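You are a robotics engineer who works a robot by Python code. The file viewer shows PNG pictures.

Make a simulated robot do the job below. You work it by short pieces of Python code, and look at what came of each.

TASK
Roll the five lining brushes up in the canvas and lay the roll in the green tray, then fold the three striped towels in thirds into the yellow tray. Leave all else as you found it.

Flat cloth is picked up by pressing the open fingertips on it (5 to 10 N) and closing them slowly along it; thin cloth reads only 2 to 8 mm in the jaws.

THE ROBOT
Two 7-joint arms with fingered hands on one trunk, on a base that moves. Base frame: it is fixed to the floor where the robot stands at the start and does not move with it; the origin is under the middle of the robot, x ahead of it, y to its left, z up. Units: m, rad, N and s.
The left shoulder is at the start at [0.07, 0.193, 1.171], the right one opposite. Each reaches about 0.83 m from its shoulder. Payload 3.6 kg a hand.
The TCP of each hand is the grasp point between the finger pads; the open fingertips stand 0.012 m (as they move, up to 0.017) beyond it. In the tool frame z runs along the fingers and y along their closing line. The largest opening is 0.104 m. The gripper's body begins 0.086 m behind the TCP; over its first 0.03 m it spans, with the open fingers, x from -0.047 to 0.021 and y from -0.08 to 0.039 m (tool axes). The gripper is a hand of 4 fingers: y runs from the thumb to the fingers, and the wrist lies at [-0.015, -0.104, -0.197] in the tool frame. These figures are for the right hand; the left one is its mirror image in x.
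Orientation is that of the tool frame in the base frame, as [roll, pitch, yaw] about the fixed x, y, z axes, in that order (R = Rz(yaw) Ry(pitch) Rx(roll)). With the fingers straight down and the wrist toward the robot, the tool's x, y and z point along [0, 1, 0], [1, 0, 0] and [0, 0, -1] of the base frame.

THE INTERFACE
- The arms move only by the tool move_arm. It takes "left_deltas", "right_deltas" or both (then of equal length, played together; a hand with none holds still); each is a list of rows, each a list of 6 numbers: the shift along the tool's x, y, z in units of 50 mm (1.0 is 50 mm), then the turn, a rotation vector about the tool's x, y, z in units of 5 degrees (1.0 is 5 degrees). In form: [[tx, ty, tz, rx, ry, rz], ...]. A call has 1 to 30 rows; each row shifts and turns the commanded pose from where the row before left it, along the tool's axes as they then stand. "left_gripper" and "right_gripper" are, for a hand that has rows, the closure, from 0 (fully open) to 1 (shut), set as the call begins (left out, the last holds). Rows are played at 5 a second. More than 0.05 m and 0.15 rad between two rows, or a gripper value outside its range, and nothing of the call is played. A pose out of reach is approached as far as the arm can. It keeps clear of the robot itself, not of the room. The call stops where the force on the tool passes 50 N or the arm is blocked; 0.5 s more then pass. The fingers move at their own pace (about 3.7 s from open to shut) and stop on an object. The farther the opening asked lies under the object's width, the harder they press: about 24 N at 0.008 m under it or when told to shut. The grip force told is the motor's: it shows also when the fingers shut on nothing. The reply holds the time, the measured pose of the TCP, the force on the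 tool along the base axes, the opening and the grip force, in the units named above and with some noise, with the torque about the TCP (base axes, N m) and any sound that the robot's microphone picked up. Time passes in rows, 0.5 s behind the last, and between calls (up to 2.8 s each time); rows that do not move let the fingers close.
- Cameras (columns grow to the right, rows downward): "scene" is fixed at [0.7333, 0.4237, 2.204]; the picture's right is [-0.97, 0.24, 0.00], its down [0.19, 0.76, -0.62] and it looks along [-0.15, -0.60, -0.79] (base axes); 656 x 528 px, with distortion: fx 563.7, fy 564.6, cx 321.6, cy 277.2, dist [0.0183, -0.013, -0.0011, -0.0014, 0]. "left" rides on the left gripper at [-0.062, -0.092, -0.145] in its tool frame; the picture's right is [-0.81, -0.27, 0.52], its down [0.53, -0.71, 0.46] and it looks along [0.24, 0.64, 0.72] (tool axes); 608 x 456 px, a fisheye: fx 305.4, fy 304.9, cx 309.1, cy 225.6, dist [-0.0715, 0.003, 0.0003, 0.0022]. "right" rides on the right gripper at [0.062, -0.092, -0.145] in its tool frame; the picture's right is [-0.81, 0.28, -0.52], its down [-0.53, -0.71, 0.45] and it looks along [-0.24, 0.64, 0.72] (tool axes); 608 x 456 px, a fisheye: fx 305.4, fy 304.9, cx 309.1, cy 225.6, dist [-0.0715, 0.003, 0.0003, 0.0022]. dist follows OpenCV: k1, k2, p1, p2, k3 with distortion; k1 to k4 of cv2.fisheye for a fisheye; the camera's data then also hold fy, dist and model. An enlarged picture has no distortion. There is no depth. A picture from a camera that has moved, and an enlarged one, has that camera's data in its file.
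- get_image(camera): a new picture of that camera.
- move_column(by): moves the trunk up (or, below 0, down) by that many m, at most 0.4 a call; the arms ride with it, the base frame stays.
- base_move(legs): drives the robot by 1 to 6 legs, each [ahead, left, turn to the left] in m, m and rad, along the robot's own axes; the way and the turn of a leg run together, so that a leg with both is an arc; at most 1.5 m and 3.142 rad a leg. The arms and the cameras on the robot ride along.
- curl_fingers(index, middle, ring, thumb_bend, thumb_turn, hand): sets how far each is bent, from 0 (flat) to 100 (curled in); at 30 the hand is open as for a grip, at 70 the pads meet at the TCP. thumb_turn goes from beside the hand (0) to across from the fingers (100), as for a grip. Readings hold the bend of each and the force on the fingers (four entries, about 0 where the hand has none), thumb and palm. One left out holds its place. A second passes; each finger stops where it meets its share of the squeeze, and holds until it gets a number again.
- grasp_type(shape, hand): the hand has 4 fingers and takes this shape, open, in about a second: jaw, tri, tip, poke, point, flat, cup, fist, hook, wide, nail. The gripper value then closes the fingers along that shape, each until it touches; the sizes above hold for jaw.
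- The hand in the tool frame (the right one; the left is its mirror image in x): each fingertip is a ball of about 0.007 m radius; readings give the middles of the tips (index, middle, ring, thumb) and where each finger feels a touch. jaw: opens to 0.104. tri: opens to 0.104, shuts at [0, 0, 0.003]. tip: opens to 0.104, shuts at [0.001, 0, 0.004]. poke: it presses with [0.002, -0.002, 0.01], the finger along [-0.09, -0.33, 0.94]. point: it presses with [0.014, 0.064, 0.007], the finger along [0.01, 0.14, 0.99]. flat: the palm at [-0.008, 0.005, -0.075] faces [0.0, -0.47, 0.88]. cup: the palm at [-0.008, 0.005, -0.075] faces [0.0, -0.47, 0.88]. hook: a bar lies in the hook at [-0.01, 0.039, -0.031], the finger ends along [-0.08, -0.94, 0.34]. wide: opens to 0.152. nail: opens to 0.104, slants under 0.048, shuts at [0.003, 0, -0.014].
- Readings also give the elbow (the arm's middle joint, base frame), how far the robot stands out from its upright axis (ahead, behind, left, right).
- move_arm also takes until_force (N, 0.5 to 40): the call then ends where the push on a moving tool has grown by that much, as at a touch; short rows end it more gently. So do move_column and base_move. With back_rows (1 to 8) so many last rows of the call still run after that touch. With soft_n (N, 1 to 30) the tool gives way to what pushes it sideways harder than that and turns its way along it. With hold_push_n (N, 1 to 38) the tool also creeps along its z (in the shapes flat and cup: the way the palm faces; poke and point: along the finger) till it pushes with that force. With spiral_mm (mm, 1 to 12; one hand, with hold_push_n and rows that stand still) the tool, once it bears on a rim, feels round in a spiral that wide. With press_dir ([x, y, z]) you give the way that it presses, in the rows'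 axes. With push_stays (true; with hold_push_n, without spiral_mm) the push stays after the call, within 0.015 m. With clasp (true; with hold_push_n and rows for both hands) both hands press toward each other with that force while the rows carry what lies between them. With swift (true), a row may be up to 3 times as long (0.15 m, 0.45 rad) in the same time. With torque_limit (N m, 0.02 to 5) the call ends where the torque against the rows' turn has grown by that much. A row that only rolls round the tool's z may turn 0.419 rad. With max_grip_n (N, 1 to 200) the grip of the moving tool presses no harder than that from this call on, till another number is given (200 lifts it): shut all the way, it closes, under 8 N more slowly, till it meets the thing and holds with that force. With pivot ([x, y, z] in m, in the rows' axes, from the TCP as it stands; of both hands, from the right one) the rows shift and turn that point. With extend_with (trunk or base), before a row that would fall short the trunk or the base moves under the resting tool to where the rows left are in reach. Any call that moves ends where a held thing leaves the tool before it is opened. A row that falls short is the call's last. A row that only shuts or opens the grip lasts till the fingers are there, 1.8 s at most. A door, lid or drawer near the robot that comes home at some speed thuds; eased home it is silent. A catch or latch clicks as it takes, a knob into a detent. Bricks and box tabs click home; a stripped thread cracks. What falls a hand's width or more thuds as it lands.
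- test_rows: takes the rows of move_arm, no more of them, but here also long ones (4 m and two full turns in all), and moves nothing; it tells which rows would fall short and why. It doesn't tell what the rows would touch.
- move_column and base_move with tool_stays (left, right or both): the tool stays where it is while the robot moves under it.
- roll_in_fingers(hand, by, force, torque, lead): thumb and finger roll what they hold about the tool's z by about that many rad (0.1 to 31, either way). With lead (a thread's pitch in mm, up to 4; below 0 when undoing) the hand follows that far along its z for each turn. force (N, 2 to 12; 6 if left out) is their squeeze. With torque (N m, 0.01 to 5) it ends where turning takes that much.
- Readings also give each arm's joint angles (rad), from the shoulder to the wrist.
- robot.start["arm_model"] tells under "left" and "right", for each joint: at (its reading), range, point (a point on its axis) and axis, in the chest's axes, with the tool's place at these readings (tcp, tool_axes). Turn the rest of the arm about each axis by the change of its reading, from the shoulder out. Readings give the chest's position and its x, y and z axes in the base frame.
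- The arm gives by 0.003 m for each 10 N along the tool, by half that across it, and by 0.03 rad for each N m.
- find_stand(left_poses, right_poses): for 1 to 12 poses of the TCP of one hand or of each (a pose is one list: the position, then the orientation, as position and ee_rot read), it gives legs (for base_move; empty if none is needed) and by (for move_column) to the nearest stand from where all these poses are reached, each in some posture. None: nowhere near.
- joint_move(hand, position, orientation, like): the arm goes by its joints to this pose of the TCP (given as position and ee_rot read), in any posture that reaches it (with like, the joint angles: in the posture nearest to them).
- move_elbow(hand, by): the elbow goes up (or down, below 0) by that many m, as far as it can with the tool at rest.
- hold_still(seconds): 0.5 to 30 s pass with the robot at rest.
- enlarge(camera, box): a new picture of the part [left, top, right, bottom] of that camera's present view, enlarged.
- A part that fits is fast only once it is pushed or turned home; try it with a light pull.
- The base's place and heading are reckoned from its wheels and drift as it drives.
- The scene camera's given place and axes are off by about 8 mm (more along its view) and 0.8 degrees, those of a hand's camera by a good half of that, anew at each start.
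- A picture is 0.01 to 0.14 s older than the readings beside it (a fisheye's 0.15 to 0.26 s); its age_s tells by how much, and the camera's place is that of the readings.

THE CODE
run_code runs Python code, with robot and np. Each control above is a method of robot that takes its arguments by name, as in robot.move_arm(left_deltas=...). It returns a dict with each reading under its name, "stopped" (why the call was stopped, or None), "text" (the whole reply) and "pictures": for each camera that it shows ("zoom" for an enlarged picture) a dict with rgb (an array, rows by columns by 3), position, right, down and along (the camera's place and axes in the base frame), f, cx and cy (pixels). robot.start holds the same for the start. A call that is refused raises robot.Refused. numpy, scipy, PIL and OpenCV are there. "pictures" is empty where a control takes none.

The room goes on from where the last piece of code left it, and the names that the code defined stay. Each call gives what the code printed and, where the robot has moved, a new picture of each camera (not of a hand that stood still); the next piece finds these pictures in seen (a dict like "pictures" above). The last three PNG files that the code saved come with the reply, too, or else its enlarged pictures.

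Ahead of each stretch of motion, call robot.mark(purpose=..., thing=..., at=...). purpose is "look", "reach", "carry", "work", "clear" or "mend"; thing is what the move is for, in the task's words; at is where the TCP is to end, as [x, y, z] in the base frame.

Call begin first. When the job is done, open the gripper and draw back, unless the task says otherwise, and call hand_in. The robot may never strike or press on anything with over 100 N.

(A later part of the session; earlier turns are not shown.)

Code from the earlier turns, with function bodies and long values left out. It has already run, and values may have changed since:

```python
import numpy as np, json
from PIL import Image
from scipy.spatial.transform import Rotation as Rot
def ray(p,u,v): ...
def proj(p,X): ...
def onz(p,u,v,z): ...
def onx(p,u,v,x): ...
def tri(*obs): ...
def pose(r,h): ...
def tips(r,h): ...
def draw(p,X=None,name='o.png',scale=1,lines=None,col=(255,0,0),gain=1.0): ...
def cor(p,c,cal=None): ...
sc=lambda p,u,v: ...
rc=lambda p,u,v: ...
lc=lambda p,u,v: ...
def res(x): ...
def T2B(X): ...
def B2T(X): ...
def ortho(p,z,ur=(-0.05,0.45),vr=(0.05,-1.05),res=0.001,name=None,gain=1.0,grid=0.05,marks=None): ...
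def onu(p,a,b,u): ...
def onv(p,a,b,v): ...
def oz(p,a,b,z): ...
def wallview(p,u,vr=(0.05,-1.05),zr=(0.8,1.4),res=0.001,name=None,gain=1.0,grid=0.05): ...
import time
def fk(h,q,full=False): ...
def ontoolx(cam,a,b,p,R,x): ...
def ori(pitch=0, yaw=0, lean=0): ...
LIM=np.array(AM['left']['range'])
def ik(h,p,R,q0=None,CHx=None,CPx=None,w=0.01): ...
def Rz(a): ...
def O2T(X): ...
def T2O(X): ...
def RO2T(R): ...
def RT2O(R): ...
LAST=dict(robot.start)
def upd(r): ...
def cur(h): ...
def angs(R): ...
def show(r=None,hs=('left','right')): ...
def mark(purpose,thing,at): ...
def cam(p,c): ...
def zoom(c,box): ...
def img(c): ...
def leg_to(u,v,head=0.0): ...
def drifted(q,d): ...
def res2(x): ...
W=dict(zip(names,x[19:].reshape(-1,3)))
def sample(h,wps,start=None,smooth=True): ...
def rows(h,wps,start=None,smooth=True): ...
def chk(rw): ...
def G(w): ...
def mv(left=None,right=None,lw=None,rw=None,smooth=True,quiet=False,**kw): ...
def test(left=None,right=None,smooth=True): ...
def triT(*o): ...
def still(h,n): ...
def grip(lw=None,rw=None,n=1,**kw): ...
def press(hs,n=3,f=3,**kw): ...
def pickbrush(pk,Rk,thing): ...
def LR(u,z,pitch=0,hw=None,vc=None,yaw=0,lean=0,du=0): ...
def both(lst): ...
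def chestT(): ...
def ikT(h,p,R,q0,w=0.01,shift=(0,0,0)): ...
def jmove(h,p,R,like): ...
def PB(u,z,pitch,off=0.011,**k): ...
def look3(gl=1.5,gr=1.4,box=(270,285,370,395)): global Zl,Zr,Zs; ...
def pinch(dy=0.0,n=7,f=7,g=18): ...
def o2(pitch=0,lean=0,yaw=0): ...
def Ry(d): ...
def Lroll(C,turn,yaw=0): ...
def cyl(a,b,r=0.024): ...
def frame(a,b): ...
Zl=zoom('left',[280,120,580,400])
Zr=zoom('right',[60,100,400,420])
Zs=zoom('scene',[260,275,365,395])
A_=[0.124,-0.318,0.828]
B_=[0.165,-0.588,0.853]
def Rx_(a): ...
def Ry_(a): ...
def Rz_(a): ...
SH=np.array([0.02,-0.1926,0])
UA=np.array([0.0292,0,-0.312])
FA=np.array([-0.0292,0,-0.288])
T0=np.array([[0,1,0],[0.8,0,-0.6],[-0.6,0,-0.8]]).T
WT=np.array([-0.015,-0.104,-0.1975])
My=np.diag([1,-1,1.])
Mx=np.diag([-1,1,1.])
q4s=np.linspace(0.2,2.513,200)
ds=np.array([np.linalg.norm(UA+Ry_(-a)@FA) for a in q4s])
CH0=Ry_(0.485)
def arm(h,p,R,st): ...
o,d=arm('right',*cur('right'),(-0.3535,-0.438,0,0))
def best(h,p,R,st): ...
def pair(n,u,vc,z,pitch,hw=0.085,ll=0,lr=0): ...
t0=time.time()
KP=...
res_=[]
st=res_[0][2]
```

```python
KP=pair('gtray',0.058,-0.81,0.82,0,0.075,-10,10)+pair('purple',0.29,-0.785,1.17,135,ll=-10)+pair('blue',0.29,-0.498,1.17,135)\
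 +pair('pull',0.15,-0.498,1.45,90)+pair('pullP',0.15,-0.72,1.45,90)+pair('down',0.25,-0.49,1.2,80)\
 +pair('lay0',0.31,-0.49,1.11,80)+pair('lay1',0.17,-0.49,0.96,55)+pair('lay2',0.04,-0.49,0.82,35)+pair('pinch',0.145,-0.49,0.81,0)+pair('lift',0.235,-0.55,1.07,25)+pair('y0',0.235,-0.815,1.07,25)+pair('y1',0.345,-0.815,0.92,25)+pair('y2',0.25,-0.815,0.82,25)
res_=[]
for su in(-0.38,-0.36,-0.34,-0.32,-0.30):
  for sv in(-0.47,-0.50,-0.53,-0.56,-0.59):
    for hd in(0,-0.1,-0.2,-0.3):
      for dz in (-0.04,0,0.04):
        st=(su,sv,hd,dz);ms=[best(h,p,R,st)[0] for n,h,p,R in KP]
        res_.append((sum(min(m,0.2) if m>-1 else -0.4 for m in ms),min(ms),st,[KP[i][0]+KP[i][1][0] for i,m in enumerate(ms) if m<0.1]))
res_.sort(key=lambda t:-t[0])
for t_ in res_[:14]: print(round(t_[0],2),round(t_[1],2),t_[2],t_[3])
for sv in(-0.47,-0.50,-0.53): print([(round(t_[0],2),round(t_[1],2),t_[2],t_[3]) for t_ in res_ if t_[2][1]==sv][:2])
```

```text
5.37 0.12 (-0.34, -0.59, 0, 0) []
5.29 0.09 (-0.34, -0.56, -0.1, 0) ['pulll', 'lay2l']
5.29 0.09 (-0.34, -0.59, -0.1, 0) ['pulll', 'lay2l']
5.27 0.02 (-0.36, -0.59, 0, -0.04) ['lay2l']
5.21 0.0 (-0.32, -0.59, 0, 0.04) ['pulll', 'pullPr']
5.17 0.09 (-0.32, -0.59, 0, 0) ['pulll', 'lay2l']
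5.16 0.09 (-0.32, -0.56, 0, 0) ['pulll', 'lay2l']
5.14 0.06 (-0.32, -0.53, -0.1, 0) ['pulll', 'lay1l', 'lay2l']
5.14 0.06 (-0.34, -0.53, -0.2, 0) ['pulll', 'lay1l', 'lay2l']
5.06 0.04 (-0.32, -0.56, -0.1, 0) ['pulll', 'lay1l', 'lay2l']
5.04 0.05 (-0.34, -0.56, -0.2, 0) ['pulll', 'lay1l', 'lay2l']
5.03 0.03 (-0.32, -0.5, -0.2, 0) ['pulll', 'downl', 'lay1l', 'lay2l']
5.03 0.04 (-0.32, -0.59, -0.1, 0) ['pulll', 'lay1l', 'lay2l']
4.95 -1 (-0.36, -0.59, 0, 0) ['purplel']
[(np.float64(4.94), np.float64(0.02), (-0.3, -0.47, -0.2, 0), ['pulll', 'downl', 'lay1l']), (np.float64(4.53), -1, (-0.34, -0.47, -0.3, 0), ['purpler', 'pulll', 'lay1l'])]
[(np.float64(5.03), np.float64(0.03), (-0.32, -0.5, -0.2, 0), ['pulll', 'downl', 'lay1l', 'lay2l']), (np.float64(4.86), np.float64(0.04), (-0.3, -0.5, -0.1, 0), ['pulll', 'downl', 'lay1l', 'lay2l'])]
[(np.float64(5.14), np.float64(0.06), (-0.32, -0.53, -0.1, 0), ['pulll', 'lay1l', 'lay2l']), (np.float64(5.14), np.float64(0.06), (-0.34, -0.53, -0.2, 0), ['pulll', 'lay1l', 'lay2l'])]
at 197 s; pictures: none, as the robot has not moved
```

```python
RLg=o2(0,-22,10);RRg=o2(-3,8,8)
pR,_=cur('right')
Lw=[(np.array([0.136,-0.36,0.875]),o2(0,-20,9),5),(np.array([0.132,-0.379,0.823]),RLg,5)]
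Rw=[(pR+[0,0,0.003],RRg,4),(pR+[0,0,0.003],RRg,6)]
t=test(left=Lw,right=Rw)
if 'every row' in t['text']:
    mark('reach','roll',Lw[-1][0])
    r=mv(left=Lw,right=Rw,lw=0.07)
Zl=zoom('left',[180,120,520,420]);Zr=zoom('right',[60,100,400,420]);Zs=zoom('scene',[260,275,365,395])
draw(Zs,None,'a.png',gain=1.3);draw(Zl,None,'b.png',gain=1.5);draw(Zr,None,'c.png',gain=1.5)
```

```text
L (10, 0.0216, 0.077)
R (10, 0.0011, 0.035)
every row is in reach
left fingertips at the last pose, as now bent (base frame): [[0.656, -0.37, 0.822], [0.656, -0.354, 0.815], [0.658, -0.337, 0.813], [0.551, -0.36, 0.82]]
right fingertips at the last pose, as now bent (base frame): [[0.609, -0.451, 0.818], [0.605, -0.467, 0.815], [0.601, -0.483, 0.815], [0.593, -0.456, 0.819]]
t 201.9 stopped None
  left [ 0.1315 -0.379   0.823 ] pitch/yaw/lean [ -0.1  10.  -21.8] w 0.0704 gf 0.0 F [ 0.3  0.3 -1.1] ff [0.1, 0.1, 0.0, 0.0, 0.0, 0.0]
     q [1.241, 0.756, -1.225, 2.094, 0.344, -1.204, 1.611] elbow [-0.11 -0.05  1.  ]
  right [ 0.1506 -0.4729  0.8202] pitch/yaw/lean [-2.8  7.5  8. ] w 0.0036 gf 4.4 F [-0.1 -0.2  0. ] ff [0.1, 0.0, 0.0, 0.0, 0.0, 0.1]
     q [1.196, 0.548, -1.025, 1.923, 0.482, -1.351, 1.007] elbow [-0.09 -0.77  0.97]
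at 202 s; pictures: scene, right, left, a.png, b.png, c.png
```

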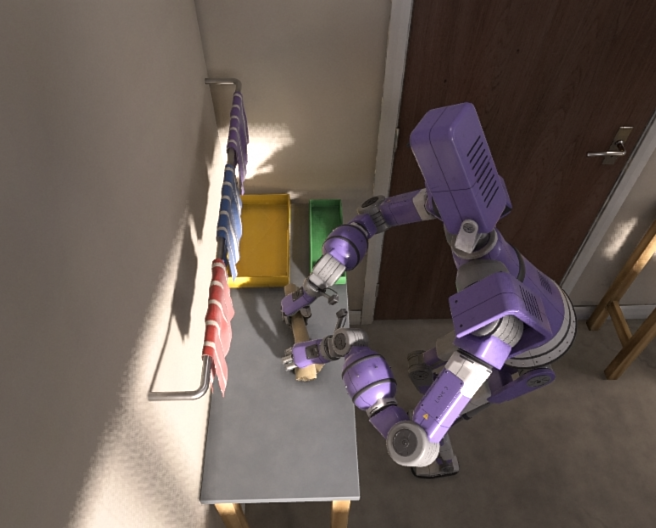

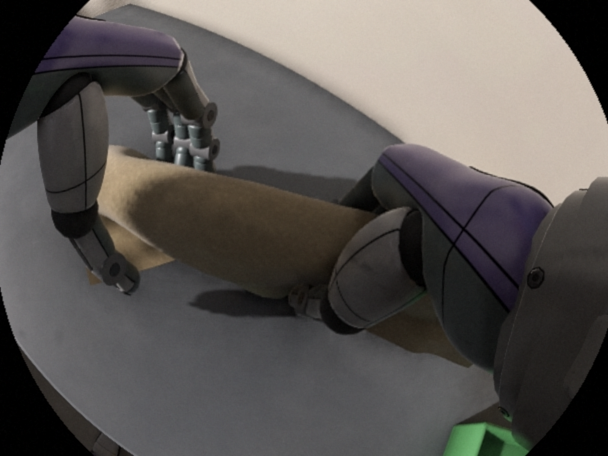

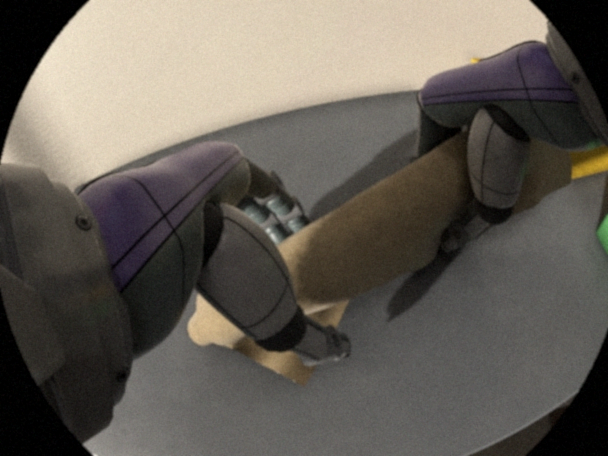

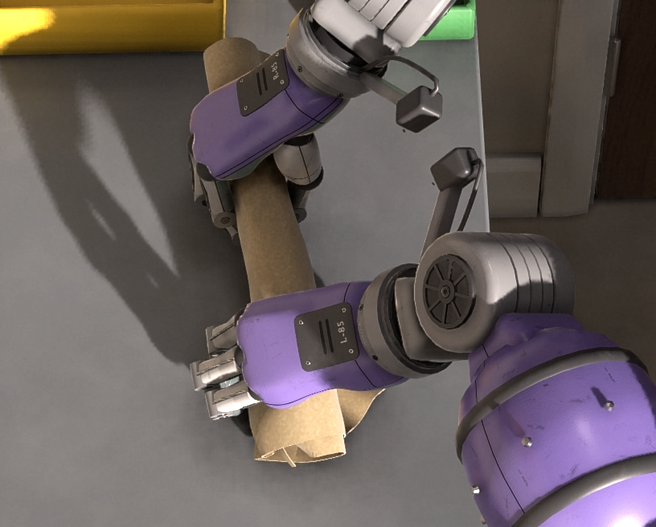

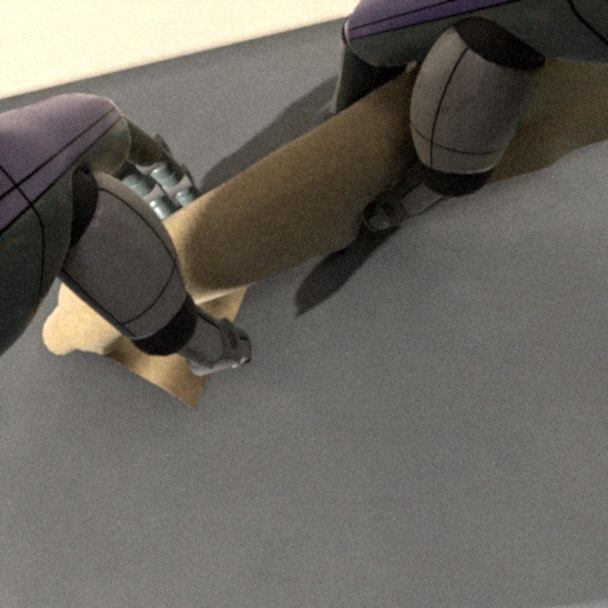

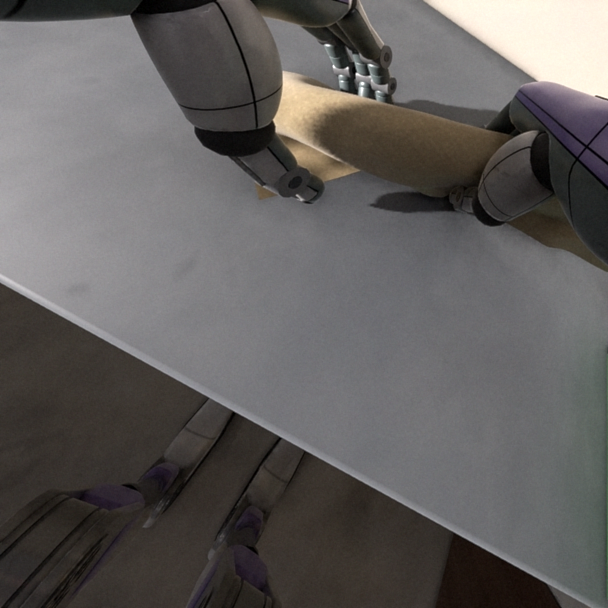

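```python
r=upd(robot.move_arm(left_deltas=[[0.0]*6]*10,left_gripper=G(0.009),max_grip_n=8));show(r)
print(r['left_fingertips'],r.get('left_touch'))
Zl=zoom('left',[180,120,520,420]);Zr=zoom('right',[60,100,400,420]);Zs=zoom('scene',[260,275,365,395])
draw(Zs,None,'a.png',gain=1.3);draw(Zl,None,'b.png',gain=1.7);draw(Zr,None,'c.png',gain=1.7)
```

```text
t 205.0 stopped None
  left [ 0.1319 -0.379   0.8228] pitch/yaw/lean [ -0.2  10.2 -21.7] w 0.0112 gf 6.0 F [ 0.5  0.8 -1.3] ff [0.1, 0.0, 0.0, 0.0, 0.5, 0.1]
     q [1.241, 0.756, -1.225, 2.093, 0.346, -1.206, 1.609] elbow [-0.11 -0.05  1.  ]
  right [ 0.1507 -0.4732  0.82  ] pitch/yaw/lean [-2.8  7.5  8. ] w 0.0 gf 4.5 F [-0.1 -0.7  0.1] ff [0.1, 0.1, 0.0, 0.1, 0.0, 0.0]
     q [1.196, 0.55, -1.023, 1.923, 0.482, -1.349, 1.007] elbow [-0.09 -0.77  0.97]
[[-0.0063, 0.0108, 0.0043], [0.0114, 0.0079, 0.0029], [0.0276, 0.0052, 0.0003], [0.0002, -0.0161, 0.0026]] [None, None, None, [-0.0007, -0.0127, -0.0066]]
at 205 s; pictures: scene, right, left, a.png, b.png, c.png
```

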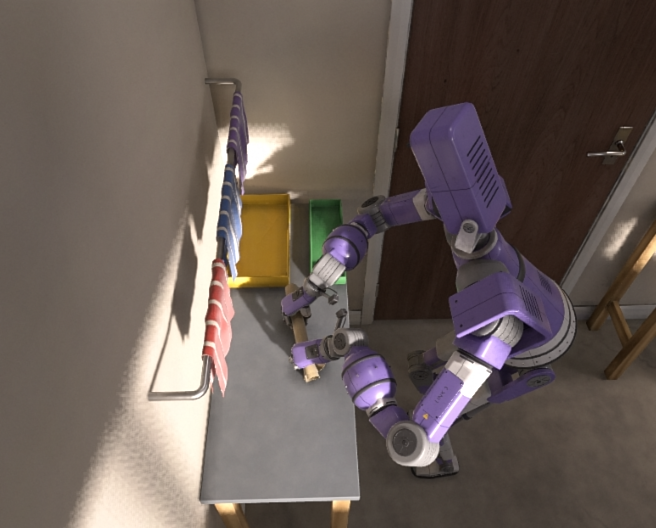

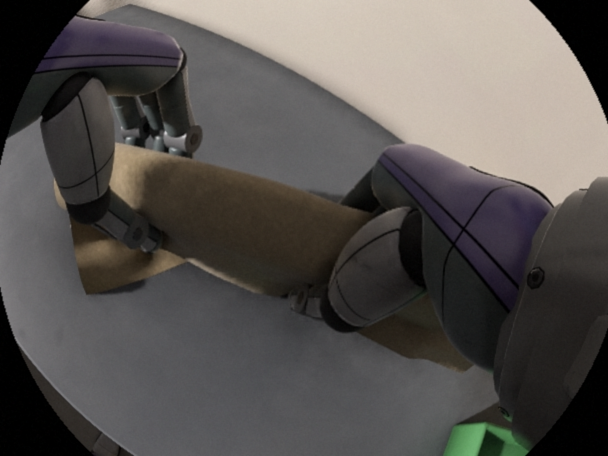

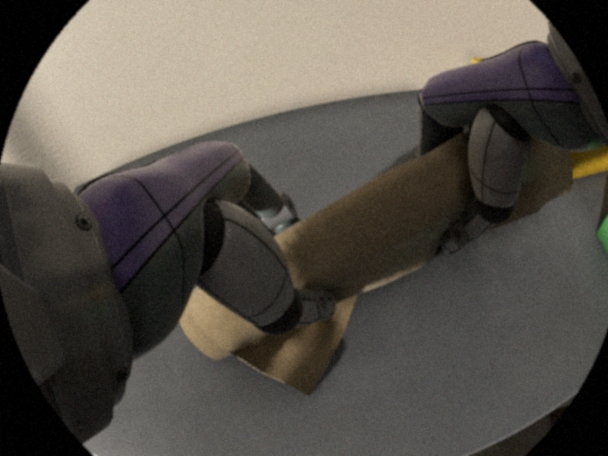

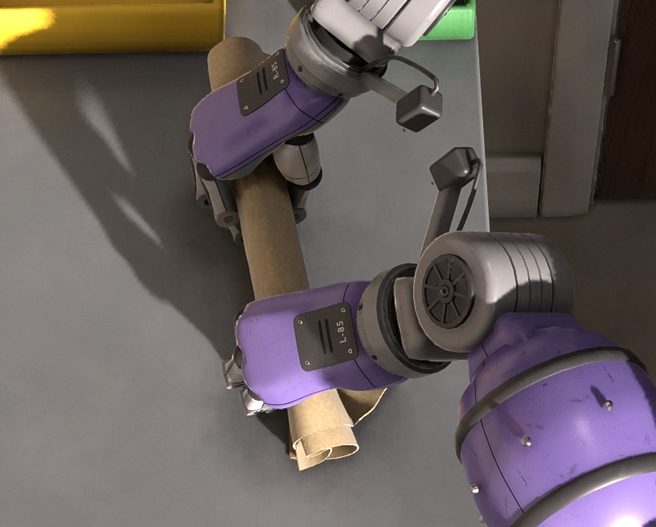

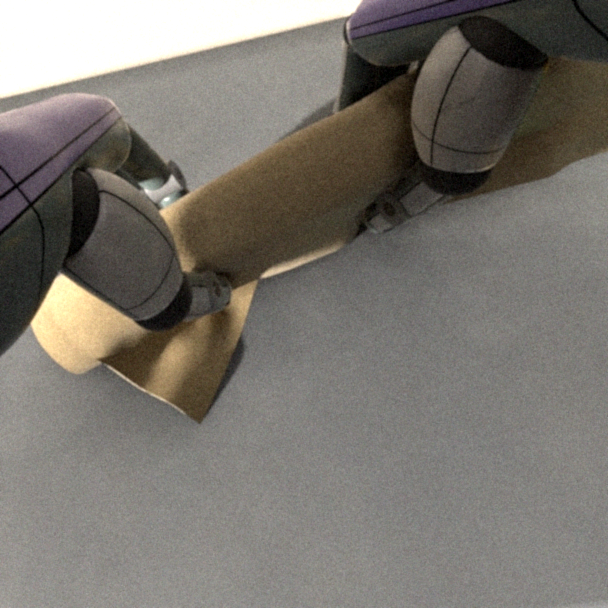

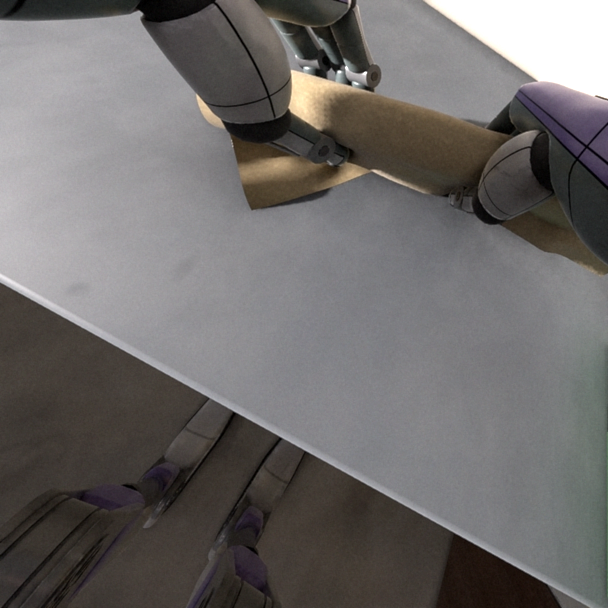

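```python
def step_ik(h,q,p,R,A,c,wts=np.ones(7),it=4):
    pc=A.T@(p-c);Rc=A.T@R;q=np.array(q,float)
    for _ in range(it):
        a,b,P,Ax=fk(h,q,True)
        e=np.r_[pc-a,Rot.from_matrix(Rc@b.T).as_rotvec()]
        J=np.concatenate([np.cross(Ax,a-P).T,Ax.T]);w=wts.copy()
        for _k in range(3):
            dq=w*(J.T@np.linalg.solve((J*w)@J.T+1e-5*np.eye(6),e))
            bad=((q+dq<LIM[:,0])|(q+dq>LIM[:,1]))&(w>1e-5)
            if not bad.any(): break
            w[bad]=1e-6
        q=np.clip(q+dq,LIM[:,0],LIM[:,1])
    a,b,P,Ax=fk(h,q,True)
    return q,np.linalg.norm(pc-a),A@P[3]+c
def predict(h,wps,q=None,start=None,Ac=None,wts=np.ones(7),verbose=True):
    A,c=Ac or chestT();q=np.array(LAST[h+'_joint angles'] if q is None else q)
    if start is None and Ac is not None:
        a,b=fk(h,q);start=(A@a+c,A@b)
    _,seq=sample(h,wps,start);els=[];es=[];qs=[]
    for p,R in seq:
        q,e,el=step_ik(h,q,p,R,A,c,wts);els.append(el);es.append(e);qs.append(q)
    els=np.array(els);qs=np.array(qs)
    if verbose: print(h,'q',q.round(2),'elbow',els[-1].round(3),'min v %.3f min z %.3f maxerr %.3f'%(els[:,1].min(),els[:,2].min(),max(es)),'min margin',np.minimum(qs-LIM[:,0],LIM[:,1]-qs).min(0).round(2))
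    return q,els
Ac=chestT()
predict('right',[(np.array([0.1505,-0.473,0.8166]),ori(-3.2,7.9),9)],q=[0.932,0.545,-1.328,2.054,-0.864,-1.368,1.492],Ac=Ac);print('true [1.248,0.492,-1.096,1.897,0.412,-1.47,0.997]')
predict('left',[(np.array([0.128,-0.449,0.8066]),ori(),20)],q=[0.058,0.737,0.258,2.203,0.637,-1.147,0.265],Ac=Ac);print('true [0.923,0.155,-0.84,1.894,-0.052,-1.635,0.843]')
predict('left',[(np.array([0.0934,-0.1676,0.814]),ori(),10)],q=[1.414,0.674,-1.351,1.93,0.457,-1.255,1.326],Ac=Ac);print('true [1.316,1.286,-1.335,2.187,0.482,-1.004,1.241]')
predict('right',[(np.array([0.0512,-0.477,0.8977]),ori(63),9)],q=[1.072,1.059,-1.241,2.442,-0.225,-1.333,1.47],Ac=Ac);print('true [0.796,0.588,-1.497,2.176,-1.393,-1.527,1.541]')
predict('left',[(np.array([0.1585,-0.3615,0.8078]),ori(0,0,-6),16)],q=[1.393,-0.122,-1.37,1.318,0.251,-1.417,1.421],Ac=Ac);print('true [1.412,0.689,-1.349,1.946,0.445,-1.257,1.337]')
```

```text
right q [ 1.23  0.48 -1.07  1.9   0.4  -1.48  0.98] elbow [-0.076 -0.751  0.97 ] min v -0.770 min z 0.926 maxerr 0.000 min margin [1.74 0.88 1.27 0.4  2.14 0.53 1.58]
true [1.248,0.492,-1.096,1.897,0.412,-1.47,0.997]
left q [ 0.78  0.01 -0.67  1.89 -0.2  -1.6   0.63] elbow [-0.172 -0.259  0.881] min v -0.259 min z 0.874 maxerr 0.000 min margin [1.26 0.41 1.9  0.24 2.28 0.4  2.37]
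true [0.923,0.155,-0.84,1.894,-0.052,-1.635,0.843]
left q [ 1.33  1.29 -1.35  2.17  0.51 -0.96  1.19] elbow [-0.199  0.048  1.103] min v -0.056 min z 1.027 maxerr 0.000 min margin [1.56 1.14 1.21 0.34 2.35 0.76 1.68]
true [1.316,1.286,-1.335,2.187,0.482,-1.004,1.241]
right q [ 0.84  0.59 -1.55  2.18 -1.37 -1.56  1.55] elbow [-0.184 -0.78   0.916] min v -0.879 min z 0.916 maxerr 0.000 min margin [1.94 1.   1.02 0.06 1.49 0.45 1.45]
true [0.796,0.588,-1.497,2.176,-1.393,-1.527,1.541]
left q [ 1.33  0.67 -1.25  1.94  0.43 -1.28  1.27] elbow [-0.084 -0.072  1.007] min v -0.293 min z 0.981 maxerr 0.000 min margin [1.58 0.33 1.2  0.57 2.43 0.56 1.59]
true [1.412,0.689,-1.349,1.946,0.445,-1.257,1.337]
at 205 s; pictures: none, as the robot has not moved
```

```python
C0=np.array([0.145,-0.447,0.821]);F0=Rz(np.radians(12))
REL={h:(F0.T@(cur(h)[0]-C0),F0.T@cur(h)[1]) for h in('left','right')}
def Rpair(C,yaw=0,turn=0):
    F=Rz(np.radians(yaw))@Ry(turn);return tuple((np.array(C)+F@REL[h][0],F@REL[h][1]) for h in('left','right'))
lift=both([(Rpair([0.147,-0.447,0.85],11),3),(Rpair([0.14,-0.46,0.905],6),4)])
ql,_=predict('left',lift['left']);qr,_=predict('right',lift['right'])
def stand_Ac(st): return Rz_(st[2])@CH0,np.array([st[0],st[1],1.182])+Rz_(st[2])@[0.052,0,0]
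for st in[(-0.335,-0.545,-0.10),(-0.335,-0.52,-0.16),(-0.335,-0.50,-0.2)]:
    Ac=stand_Ac(st);print(st)
    go=both([(Rpair([0.085,-0.81,0.895],0),8),(Rpair([0.058,-0.811,0.822],0),6)])
    predict('left',go['left'],q=ql,Ac=Ac);predict('right',go['right'],q=qr,Ac=Ac)
```

```text
left q [ 1.42  0.76 -1.15  2.19  0.6  -1.31  1.49] elbow [-0.084 -0.048  1.037] min v -0.049 min z 1.004 maxerr 0.000 min margin [1.55 1.16 1.35 0.33 2.26 0.7  1.4 ]
right q [ 1.3   0.56 -0.93  2.08  0.58 -1.62  1.11] elbow [-0.067 -0.775  0.996] min v -0.775 min z 0.974 maxerr 0.000 min margin [1.66 0.94 1.55 0.43 2.29 0.39 1.89]
(-0.335, -0.545, -0.1)
left q [ 1.32  0.15 -1.48  1.91  0.18 -1.51  1.8 ] elbow [-0.011 -0.366  0.966] min v -0.373 min z 0.966 maxerr 0.000 min margin [1.51 0.53 1.09 0.34 2.32 0.39 1.2 ]
right q [ 0.76  1.3  -0.73  2.23  0.67 -0.93  1.03] elbow [-0.266 -1.043  1.081] min v -1.046 min z 1.002 maxerr 0.000 min margin [1.71 1.08 1.69 0.24 1.96 0.43 1.92]
(-0.335, -0.52, -0.16)
left q [ 1.33  0.13 -1.47  1.87  0.17 -1.53  1.83] elbow [-0.    -0.367  0.967] min v -0.374 min z 0.967 maxerr 0.000 min margin [1.51 0.52 1.1  0.35 2.32 0.37 1.17]
right q [ 0.82  1.25 -0.73  2.16  0.76 -0.92  0.88] elbow [-0.285 -1.017  1.07 ] min v -1.020 min z 1.003 maxerr 0.000 min margin [1.7  1.08 1.69 0.32 1.91 0.44 1.93]
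(-0.335, -0.5, -0.2)
left q [ 1.34  0.11 -1.46  1.83  0.17 -1.54  1.85] elbow [ 0.006 -0.368  0.969] min v -0.374 min z 0.969 maxerr 0.000 min margin [1.5  0.5  1.1  0.36 2.32 0.36 1.15]
right q [ 0.86  1.22 -0.73  2.1   0.82 -0.91  0.78] elbow [-0.298 -0.996  1.064] min v -1.000 min z 1.003 maxerr 0.000 min margin [1.7  1.08 1.69 0.37 1.87 0.45 1.94]
at 205 s; pictures: none, as the robot has not moved
```

```python
def swivel_down(h,q,Ac,by=-0.2,n=60):
    A,c=Ac;q=np.array(q,float);a0,b0,P,_=fk(h,q,True);z0=(A@P[3])[2]
    for _ in range(n):
        a,b,P,Ax=fk(h,q,True);J=np.concatenate([np.cross(Ax,a-P).T,Ax.T]);nv=np.linalg.svd(J)[2][-1]
        z=(A@P[3])[2];z1=(A@fk(h,q+0.03*nv,True)[2][3])[2]
        g=(z1-z)/0.03
        if abs(g)<0.015 or (z-z0)*np.sign(by)>abs(by): break
        qn=q+0.04*nv*np.sign(g)*np.sign(by)
        if ((qn<LIM[:,0]+0.03)|(qn>LIM[:,1]-0.01)).any(): break
        q,_,_=step_ik(h,qn,A@a0+c,A@b0,A,c,it=2)
    return q,A@fk(h,q,True)[2][3]+c
q0,el=swivel_down('right',LAST['right_joint angles'],chestT());print('lowest now',q0.round(2),el)
qr2,_=predict('right',lift['right'],q=q0)
for st in[(-0.335,-0.545,-0.10),(-0.335,-0.52,-0.16)]:
    Ac=stand_Ac(st);print(st)
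    qq,els=predict('right',go['right'],q=qr2,Ac=Ac)
    q1,_=predict('right',go['right'][:1],q=qr2,Ac=Ac);q1,el=swivel_down('right',q1,Ac);print('  lowest over tray',q1.round(2),el)
```

```text
lowest now [ 0.75 -0.02 -0.31  1.92  0.06 -1.56  0.27] [-0.1755 -0.615   0.8786]
right q [ 0.87 -0.06 -0.29  2.08  0.   -1.86  0.34] elbow [-0.14  -0.602  0.895] min v -0.613 min z 0.880 maxerr 0.000 min margin [1.91 0.34 2.25 0.43 2.8  0.15 2.67]
(-0.335, -0.545, -0.1)
right q [ 0.44  0.17  0.29  2.23  0.43 -1.65 -0.05] elbow [-0.275 -0.805  0.866] min v -0.828 min z 0.866 maxerr 0.000 min margin [1.6  0.4  2.27 0.24 2.41 0.11 2.72]
right q [ 0.68  0.23  0.25  2.25  0.45 -1.89  0.05] elbow [-0.206 -0.829  0.882] min v -0.829 min z 0.881 maxerr 0.000 min margin [1.83 0.38 2.31 0.26 2.41 0.11 2.7 ]
  lowest over tray [ 0.71  0.14  0.3   2.25  0.38 -1.93 -0.04] [-0.1959 -0.8047  0.8785]
(-0.335, -0.52, -0.16)
right q [ 0.51  0.19  0.27  2.16  0.46 -1.65 -0.09] elbow [-0.273 -0.793  0.868] min v -0.815 min z 0.868 maxerr 0.000 min margin [1.66 0.4  2.29 0.32 2.38 0.12 2.72]
right q [ 0.73  0.24  0.23  2.17  0.48 -1.87  0.01] elbow [-0.209 -0.816  0.887] min v -0.816 min z 0.885 maxerr 0.000 min margin [1.89 0.38 2.33 0.32 2.38 0.13 2.7 ]
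  lowest over tray [ 0.76  0.15  0.28  2.17  0.41 -1.91 -0.08] [-0.1978 -0.7931  0.8842]
at 205 s; pictures: none, as the robot has not moved
```

```python
q0,el=swivel_down('right',LAST['right_joint angles'],chestT(),-0.068);print(q0.round(2),el)
qr2,_=predict('right',lift['right'],q=q0);predict('right',go['right'],q=qr2,Ac=stand_Ac((-0.335,-0.545,-0.10)))
mark('carry','roll',Rpair([0.058,-0.811,0.822])[1][0])
r=upd(robot.move_elbow(hand='right',by=-0.068));show(r)
t=test(**lift)
if 'every row' in t['text']: r=mv(**lift)
print(r['left_fingertips'],r['right_fingertips'])
Zl=zoom('left',[160,100,580,440]);Zr=zoom('right',[30,100,480,440]);Zs=zoom('scene',[260,265,365,395])
draw(Zs,None,'a.png',gain=1.3);draw(Zl,None,'b.png',gain=1.7);draw(Zr,None,'c.png',gain=1.7)
```

```text
[ 0.89  0.28 -0.59  1.92  0.27 -1.5   0.62] [-0.1397 -0.6999  0.9026]
right q [ 1.    0.25 -0.53  2.08  0.29 -1.81  0.71] elbow [-0.108 -0.692  0.92 ] min v -0.698 min z 0.904 maxerr 0.000 min margin [1.96 0.65 1.98 0.43 2.57 0.2  2.3 ]
right q [ 0.36  0.61  0.06  2.23  0.61 -1.4   0.37] elbow [-0.306 -0.923  0.917] min v -0.941 min z 0.917 maxerr 0.000 min margin [1.51 0.74 2.12 0.24 2.15 0.21 2.33]
t 206.6 stopped None
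  left [ 0.1319 -0.3788  0.823 ] pitch/yaw/lean [ -0.2  10.2 -21.7] w 0.0112 gf 6.5 F [ 0.5  0.3 -1.1] ff [0.1, 0.0, 0.0, 0.0, 0.5, 0.0]
     q [1.243, 0.754, -1.225, 2.093, 0.347, -1.206, 1.609] elbow [-0.11 -0.05  1.  ]
  right [ 0.1507 -0.4734  0.8203] pitch/yaw/lean [-2.9  7.5  8.2] w 0.0 gf 4.5 F [-0.2 -0.1  0.5] ff [0.1, 0.0, 0.1, 0.0, 0.1, 0.0]
     q [0.915, 0.312, -0.627, 1.922, 0.304, -1.491, 0.654] elbow [-0.13 -0.71  0.91]
L (7, 0.0162, 0.022)
R (7, 0.0168, 0.022)
every row is in reach
left fingertips at the last pose, as now bent (base frame): [[0.612, -0.381, 0.906], [0.613, -0.365, 0.901], [0.612, -0.349, 0.897], [0.587, -0.373, 0.905]]
right fingertips at the last pose, as now bent (base frame): [[0.6, -0.463, 0.9], [0.592, -0.479, 0.899], [0.587, -0.494, 0.899], [0.582, -0.466, 0.901]]
t 208.7 stopped None
  left [ 0.1333 -0.391   0.9071] pitch/yaw/lean [  0.2   3.9 -21.7] w 0.0112 gf 6.2 F [ 0.5  1.1 -1.6] ff [0.0, 0.1, 0.1, 0.0, 0.5, 0.0]
     q [1.414, 0.766, -1.155, 2.192, 0.593, -1.309, 1.496] elbow [-0.08 -0.05  1.04]
  right [ 0.1428 -0.4868  0.9035] pitch/yaw/lean [-3.2  1.6  8.2] w 0.0 gf 4.6 F [-0.1 -0.5 -0.1] ff [0.1, 0.1, 0.1, 0.1, 0.1, 0.0]
     q [1.028, 0.283, -0.56, 2.08, 0.328, -1.798, 0.745] elbow [-0.1  -0.7   0.92]
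[[-0.0062, 0.0099, 0.004], [0.0114, 0.0079, 0.0029], [0.0276, 0.0052, 0.0003], [-0.0012, -0.0159, 0.0026]] [[0.0058, 0.0055, 0.0038], [-0.0111, 0.0013, 0.0042], [-0.0265, -0.0001, 0.0011], [0.0002, -0.009, 0.002]]
at 209 s; pictures: scene, right, left, a.png, b.png, c.png
```

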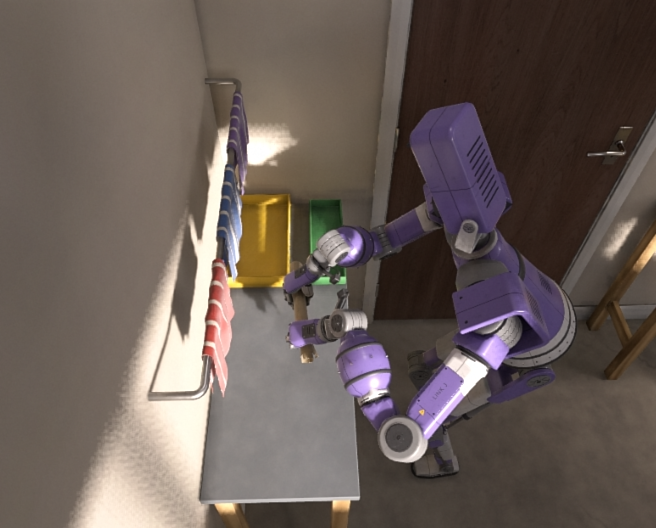

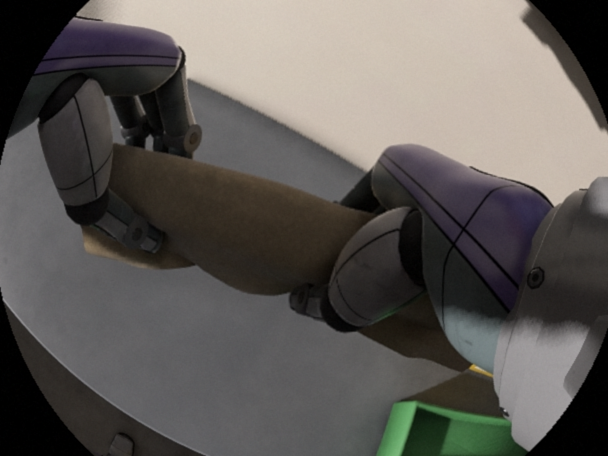

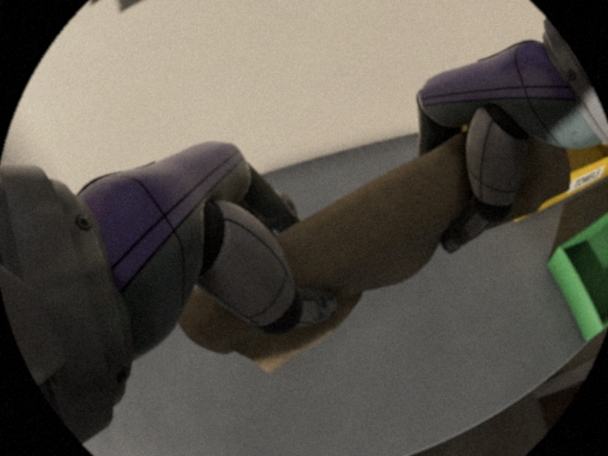

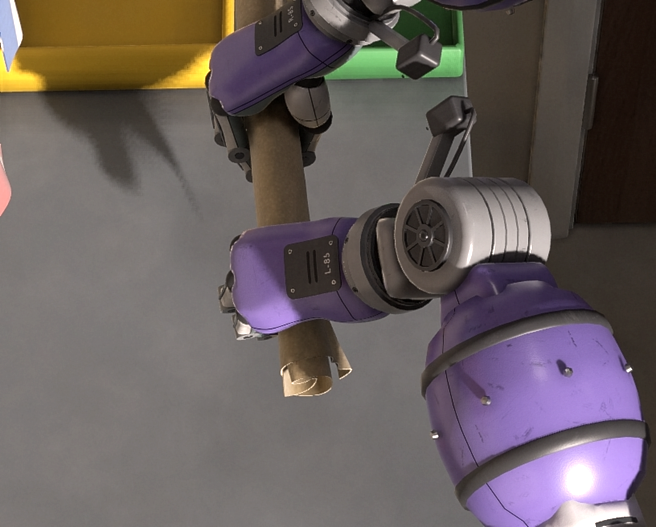

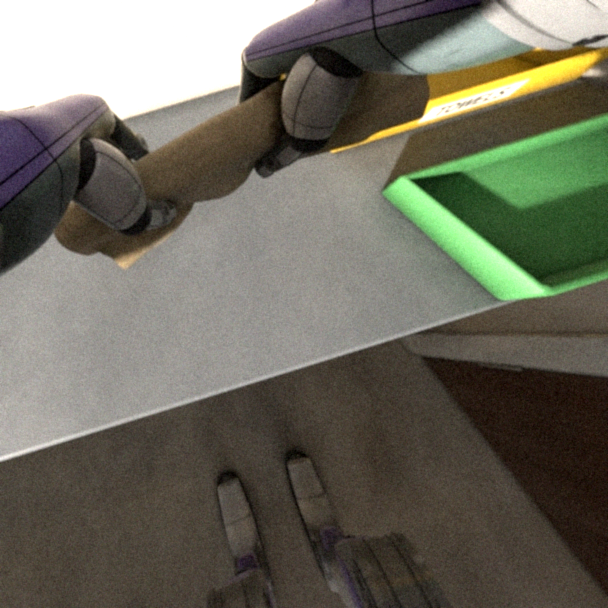

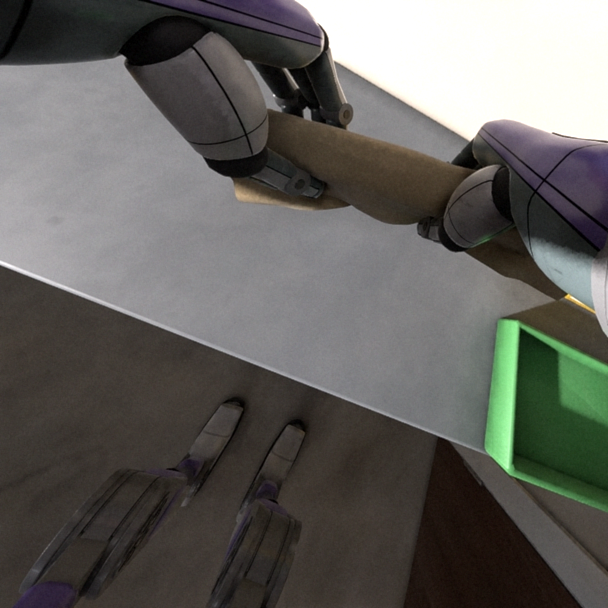

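```python
import inspect
show()
S=img('scene');Image.fromarray(S['rgb']).resize((1312,1056),Image.BICUBIC).save('a.png')
Lp=img('left');Rp=img('right')
Image.fromarray(np.hstack([Lp['rgb'],Rp['rgb']])).save('b.png')
Z=zoom('scene',[230,200,430,360]);Image.fromarray(Z['rgb']).save('c.png')
print(leg_to(-0.335,-0.545,-0.10))
```

```text
t 208.7 stopped None
  left [ 0.1333 -0.391   0.9071] pitch/yaw/lean [  0.2   3.9 -21.7] w 0.0112 gf 6.2 F [ 0.5  1.1 -1.6] ff [0.0, 0.1, 0.1, 0.0, 0.5, 0.0]
     q [1.414, 0.766, -1.155, 2.192, 0.593, -1.309, 1.496] elbow [-0.08 -0.05  1.04]
  right [ 0.1428 -0.4868  0.9035] pitch/yaw/lean [-3.2  1.6  8.2] w 0.0 gf 4.6 F [-0.1 -0.5 -0.1] ff [0.1, 0.1, 0.1, 0.1, 0.1, 0.0]
     q [1.028, 0.283, -0.56, 2.08, 0.328, -1.798, 0.745] elbow [-0.1  -0.7   0.92]
[0.021812005510160173, -0.10844613707642299, -0.1063023228223546]
at 213 s; pictures: a.png, b.png, c.png
```

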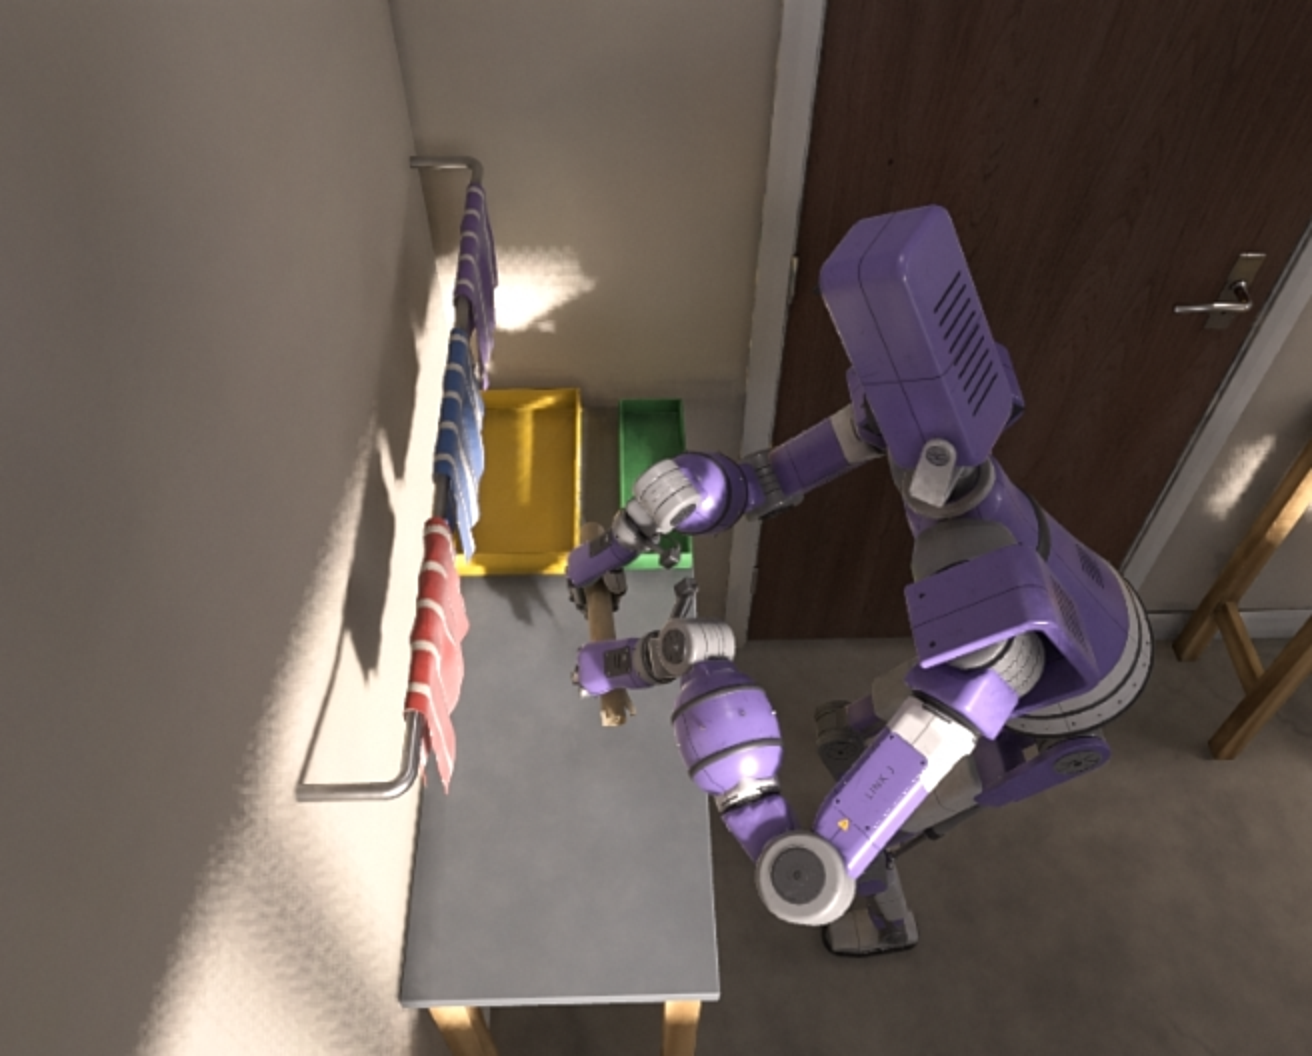

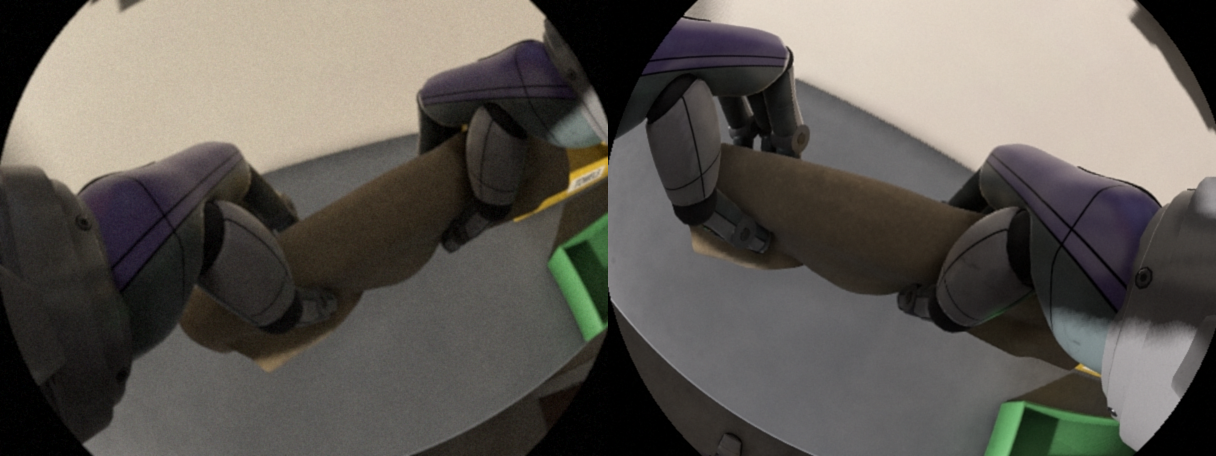

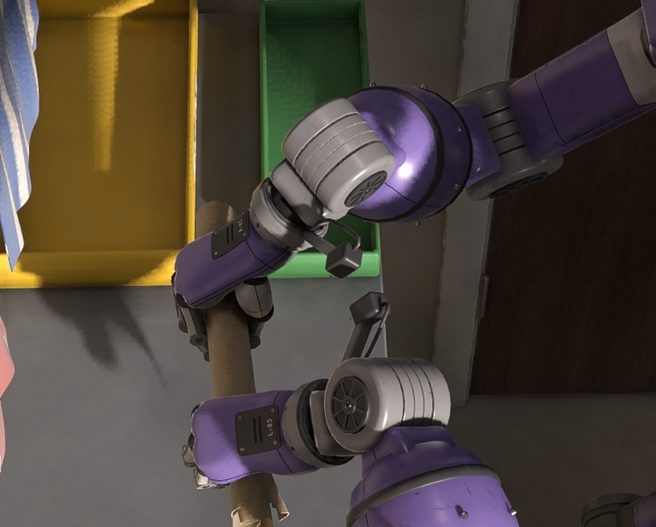

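```python
print(REL)
go=both([(Rpair([0.085,-0.81,0.895],0),8),(Rpair([0.058,-0.811,0.822],0),6)])
for st in [(-0.335,-0.545,-0.10),(-0.335,-0.53,-0.13),(-0.335,-0.52,-0.18),(-0.345,-0.53,-0.16)]:
    print(st)
    for h in('left','right'): predict(h,go[h],Ac=stand_Ac(st))
```

```text
{'left': (array([0.0013, 0.0692, 0.0018]), array([[ 0.0297,  0.9994, -0.0154],
       [ 0.9286, -0.0333, -0.3697],
       [-0.37  , -0.0033, -0.929 ]])), 'right': (array([ 0.0001, -0.0268, -0.001 ]), array([[ 0.0781,  0.9962, -0.0385],
       [ 0.9873, -0.0719,  0.1419],
       [ 0.1386, -0.0491, -0.9891]]))}
(-0.335, -0.545, -0.1)
left q [ 1.32  0.15 -1.48  1.91  0.18 -1.51  1.8 ] elbow [-0.011 -0.366  0.966] min v -0.373 min z 0.966 maxerr 0.000 min margin [1.51 0.53 1.09 0.34 2.33 0.39 1.2 ]
right q [ 0.36  0.67  0.03  2.23  0.63 -1.37  0.42] elbow [-0.306 -0.938  0.928] min v -0.954 min z 0.924 maxerr 0.000 min margin [1.51 0.77 2.09 0.24 2.12 0.22 2.29]
(-0.335, -0.53, -0.13)
left q [ 1.33  0.13 -1.47  1.88  0.17 -1.52  1.82] elbow [-0.006 -0.366  0.966] min v -0.373 min z 0.966 maxerr 0.000 min margin [1.51 0.52 1.09 0.34 2.33 0.38 1.18]
right q [ 0.39  0.68  0.01  2.19  0.66 -1.36  0.38] elbow [-0.309 -0.926  0.929] min v -0.942 min z 0.925 maxerr 0.000 min margin [1.55 0.77 2.09 0.28 2.1  0.23 2.3 ]
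(-0.335, -0.52, -0.18)
left q [ 1.33  0.15 -1.46  1.88  0.17 -1.54  1.84] elbow [ 0.003 -0.368  0.967] min v -0.375 min z 0.967 maxerr 0.000 min margin [1.51 0.54 1.1  0.34 2.33 0.36 1.16]
right q [ 0.47  0.68 -0.05  2.14  0.68 -1.36  0.35] elbow [-0.311 -0.917  0.928] min v -0.932 min z 0.926 maxerr 0.000 min margin [1.62 0.77 2.08 0.33 2.1  0.23 2.3 ]
(-0.345, -0.53, -0.16)
left q [ 1.33  0.17 -1.45  1.88  0.18 -1.51  1.81] elbow [-0.009 -0.366  0.968] min v -0.372 min z 0.968 maxerr 0.000 min margin [1.51 0.56 1.11 0.35 2.32 0.39 1.19]
right q [ 0.48  0.67 -0.06  2.14  0.65 -1.37  0.38] elbow [-0.309 -0.925  0.927] min v -0.938 min z 0.926 maxerr 0.000 min margin [1.64 0.76 2.08 0.34 2.12 0.23 2.3 ]
at 213 s; pictures: none, as the robot has not moved
```

```python
mark('carry','canvas roll',[0.085,-0.81,0.895])
r=upd(robot.base_move(legs=[leg_to(-0.335,-0.53,-0.13)]));show(r);print(r['text'][:600]);print(LAST['robot x, y, heading'],O2T(LAST['robot x, y, heading'][:2]+[0]))
Lp=img('left');Rp=img('right');S=img('scene')
K=[W[k] for k in('gtNL','gtFL','gtNR','gtFR','ytNL')]
a=draw(Lp,K,'a.png',scale=2,gain=1.4);b=draw(Rp,K,'b.png',scale=2,gain=1.2)
```

```text
t 217.1 stopped None
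  left [ 0.1529 -0.5469  0.9069] pitch/yaw/lean [  0.2  -3.3 -21.7] w 0.0112 gf 7.1 F [ 0.4  1.2 -1.5] ff [0.0, 0.1, 0.0, 0.0, 0.5, 0.1]
     q [1.415, 0.764, -1.155, 2.189, 0.593, -1.307, 1.494] elbow [-0.02 -0.18  1.04]
  right [ 0.1491 -0.6429  0.9038] pitch/yaw/lean [-3.2 -5.7  8.1] w 0.0 gf 4.3 F [-0.2 -0.6 -0.4] ff [0.3, 0.0, 0.0, 0.0, 0.1, 0.1]
     q [1.028, 0.283, -0.56, 2.082, 0.326, -1.798, 0.745] elbow [-0.12 -0.83  0.92]
t: 217.1
left_position: [0.5891, -0.5289, 0.9069]
left_ee_rot: [3.138, 0.379, 1.301]
left_force: [0.7, 1.1, -1.5]
left_torque: [-0.09, 0.02, -0.01]
left_width: 0.0112
left_grasp_force: 7.1
left_shape: jaw
left_bend: [68.0, 70.0, 70.0, 63.0, 100.0]
left_finger forces: [0.0, 0.1, 0.0, 0.0, 0.5, 0.1]
left_fingertips: [[-0.0062, 0.0099, 0.004], [0.0114, 0.0079, 0.0029], [0.0282, 0.0057, -0.0002], [-0.0012, -0.0159, 0.0026]]
left_touch: [-, -, -, [-0.0006, -0.0117, -0.0059]]
left_joint angles: [1.415, 0.764, -1.155, 2.189, 0.593, -1.307, 1.494]
left_elbow: [0.498, -0.132, 1.036]
right_position: [0.
[0.1123, -0.4087, -0.336] [-0.3386 -0.5298  0.    ]
at 218 s; pictures: scene, right, left, a.png, b.png
```

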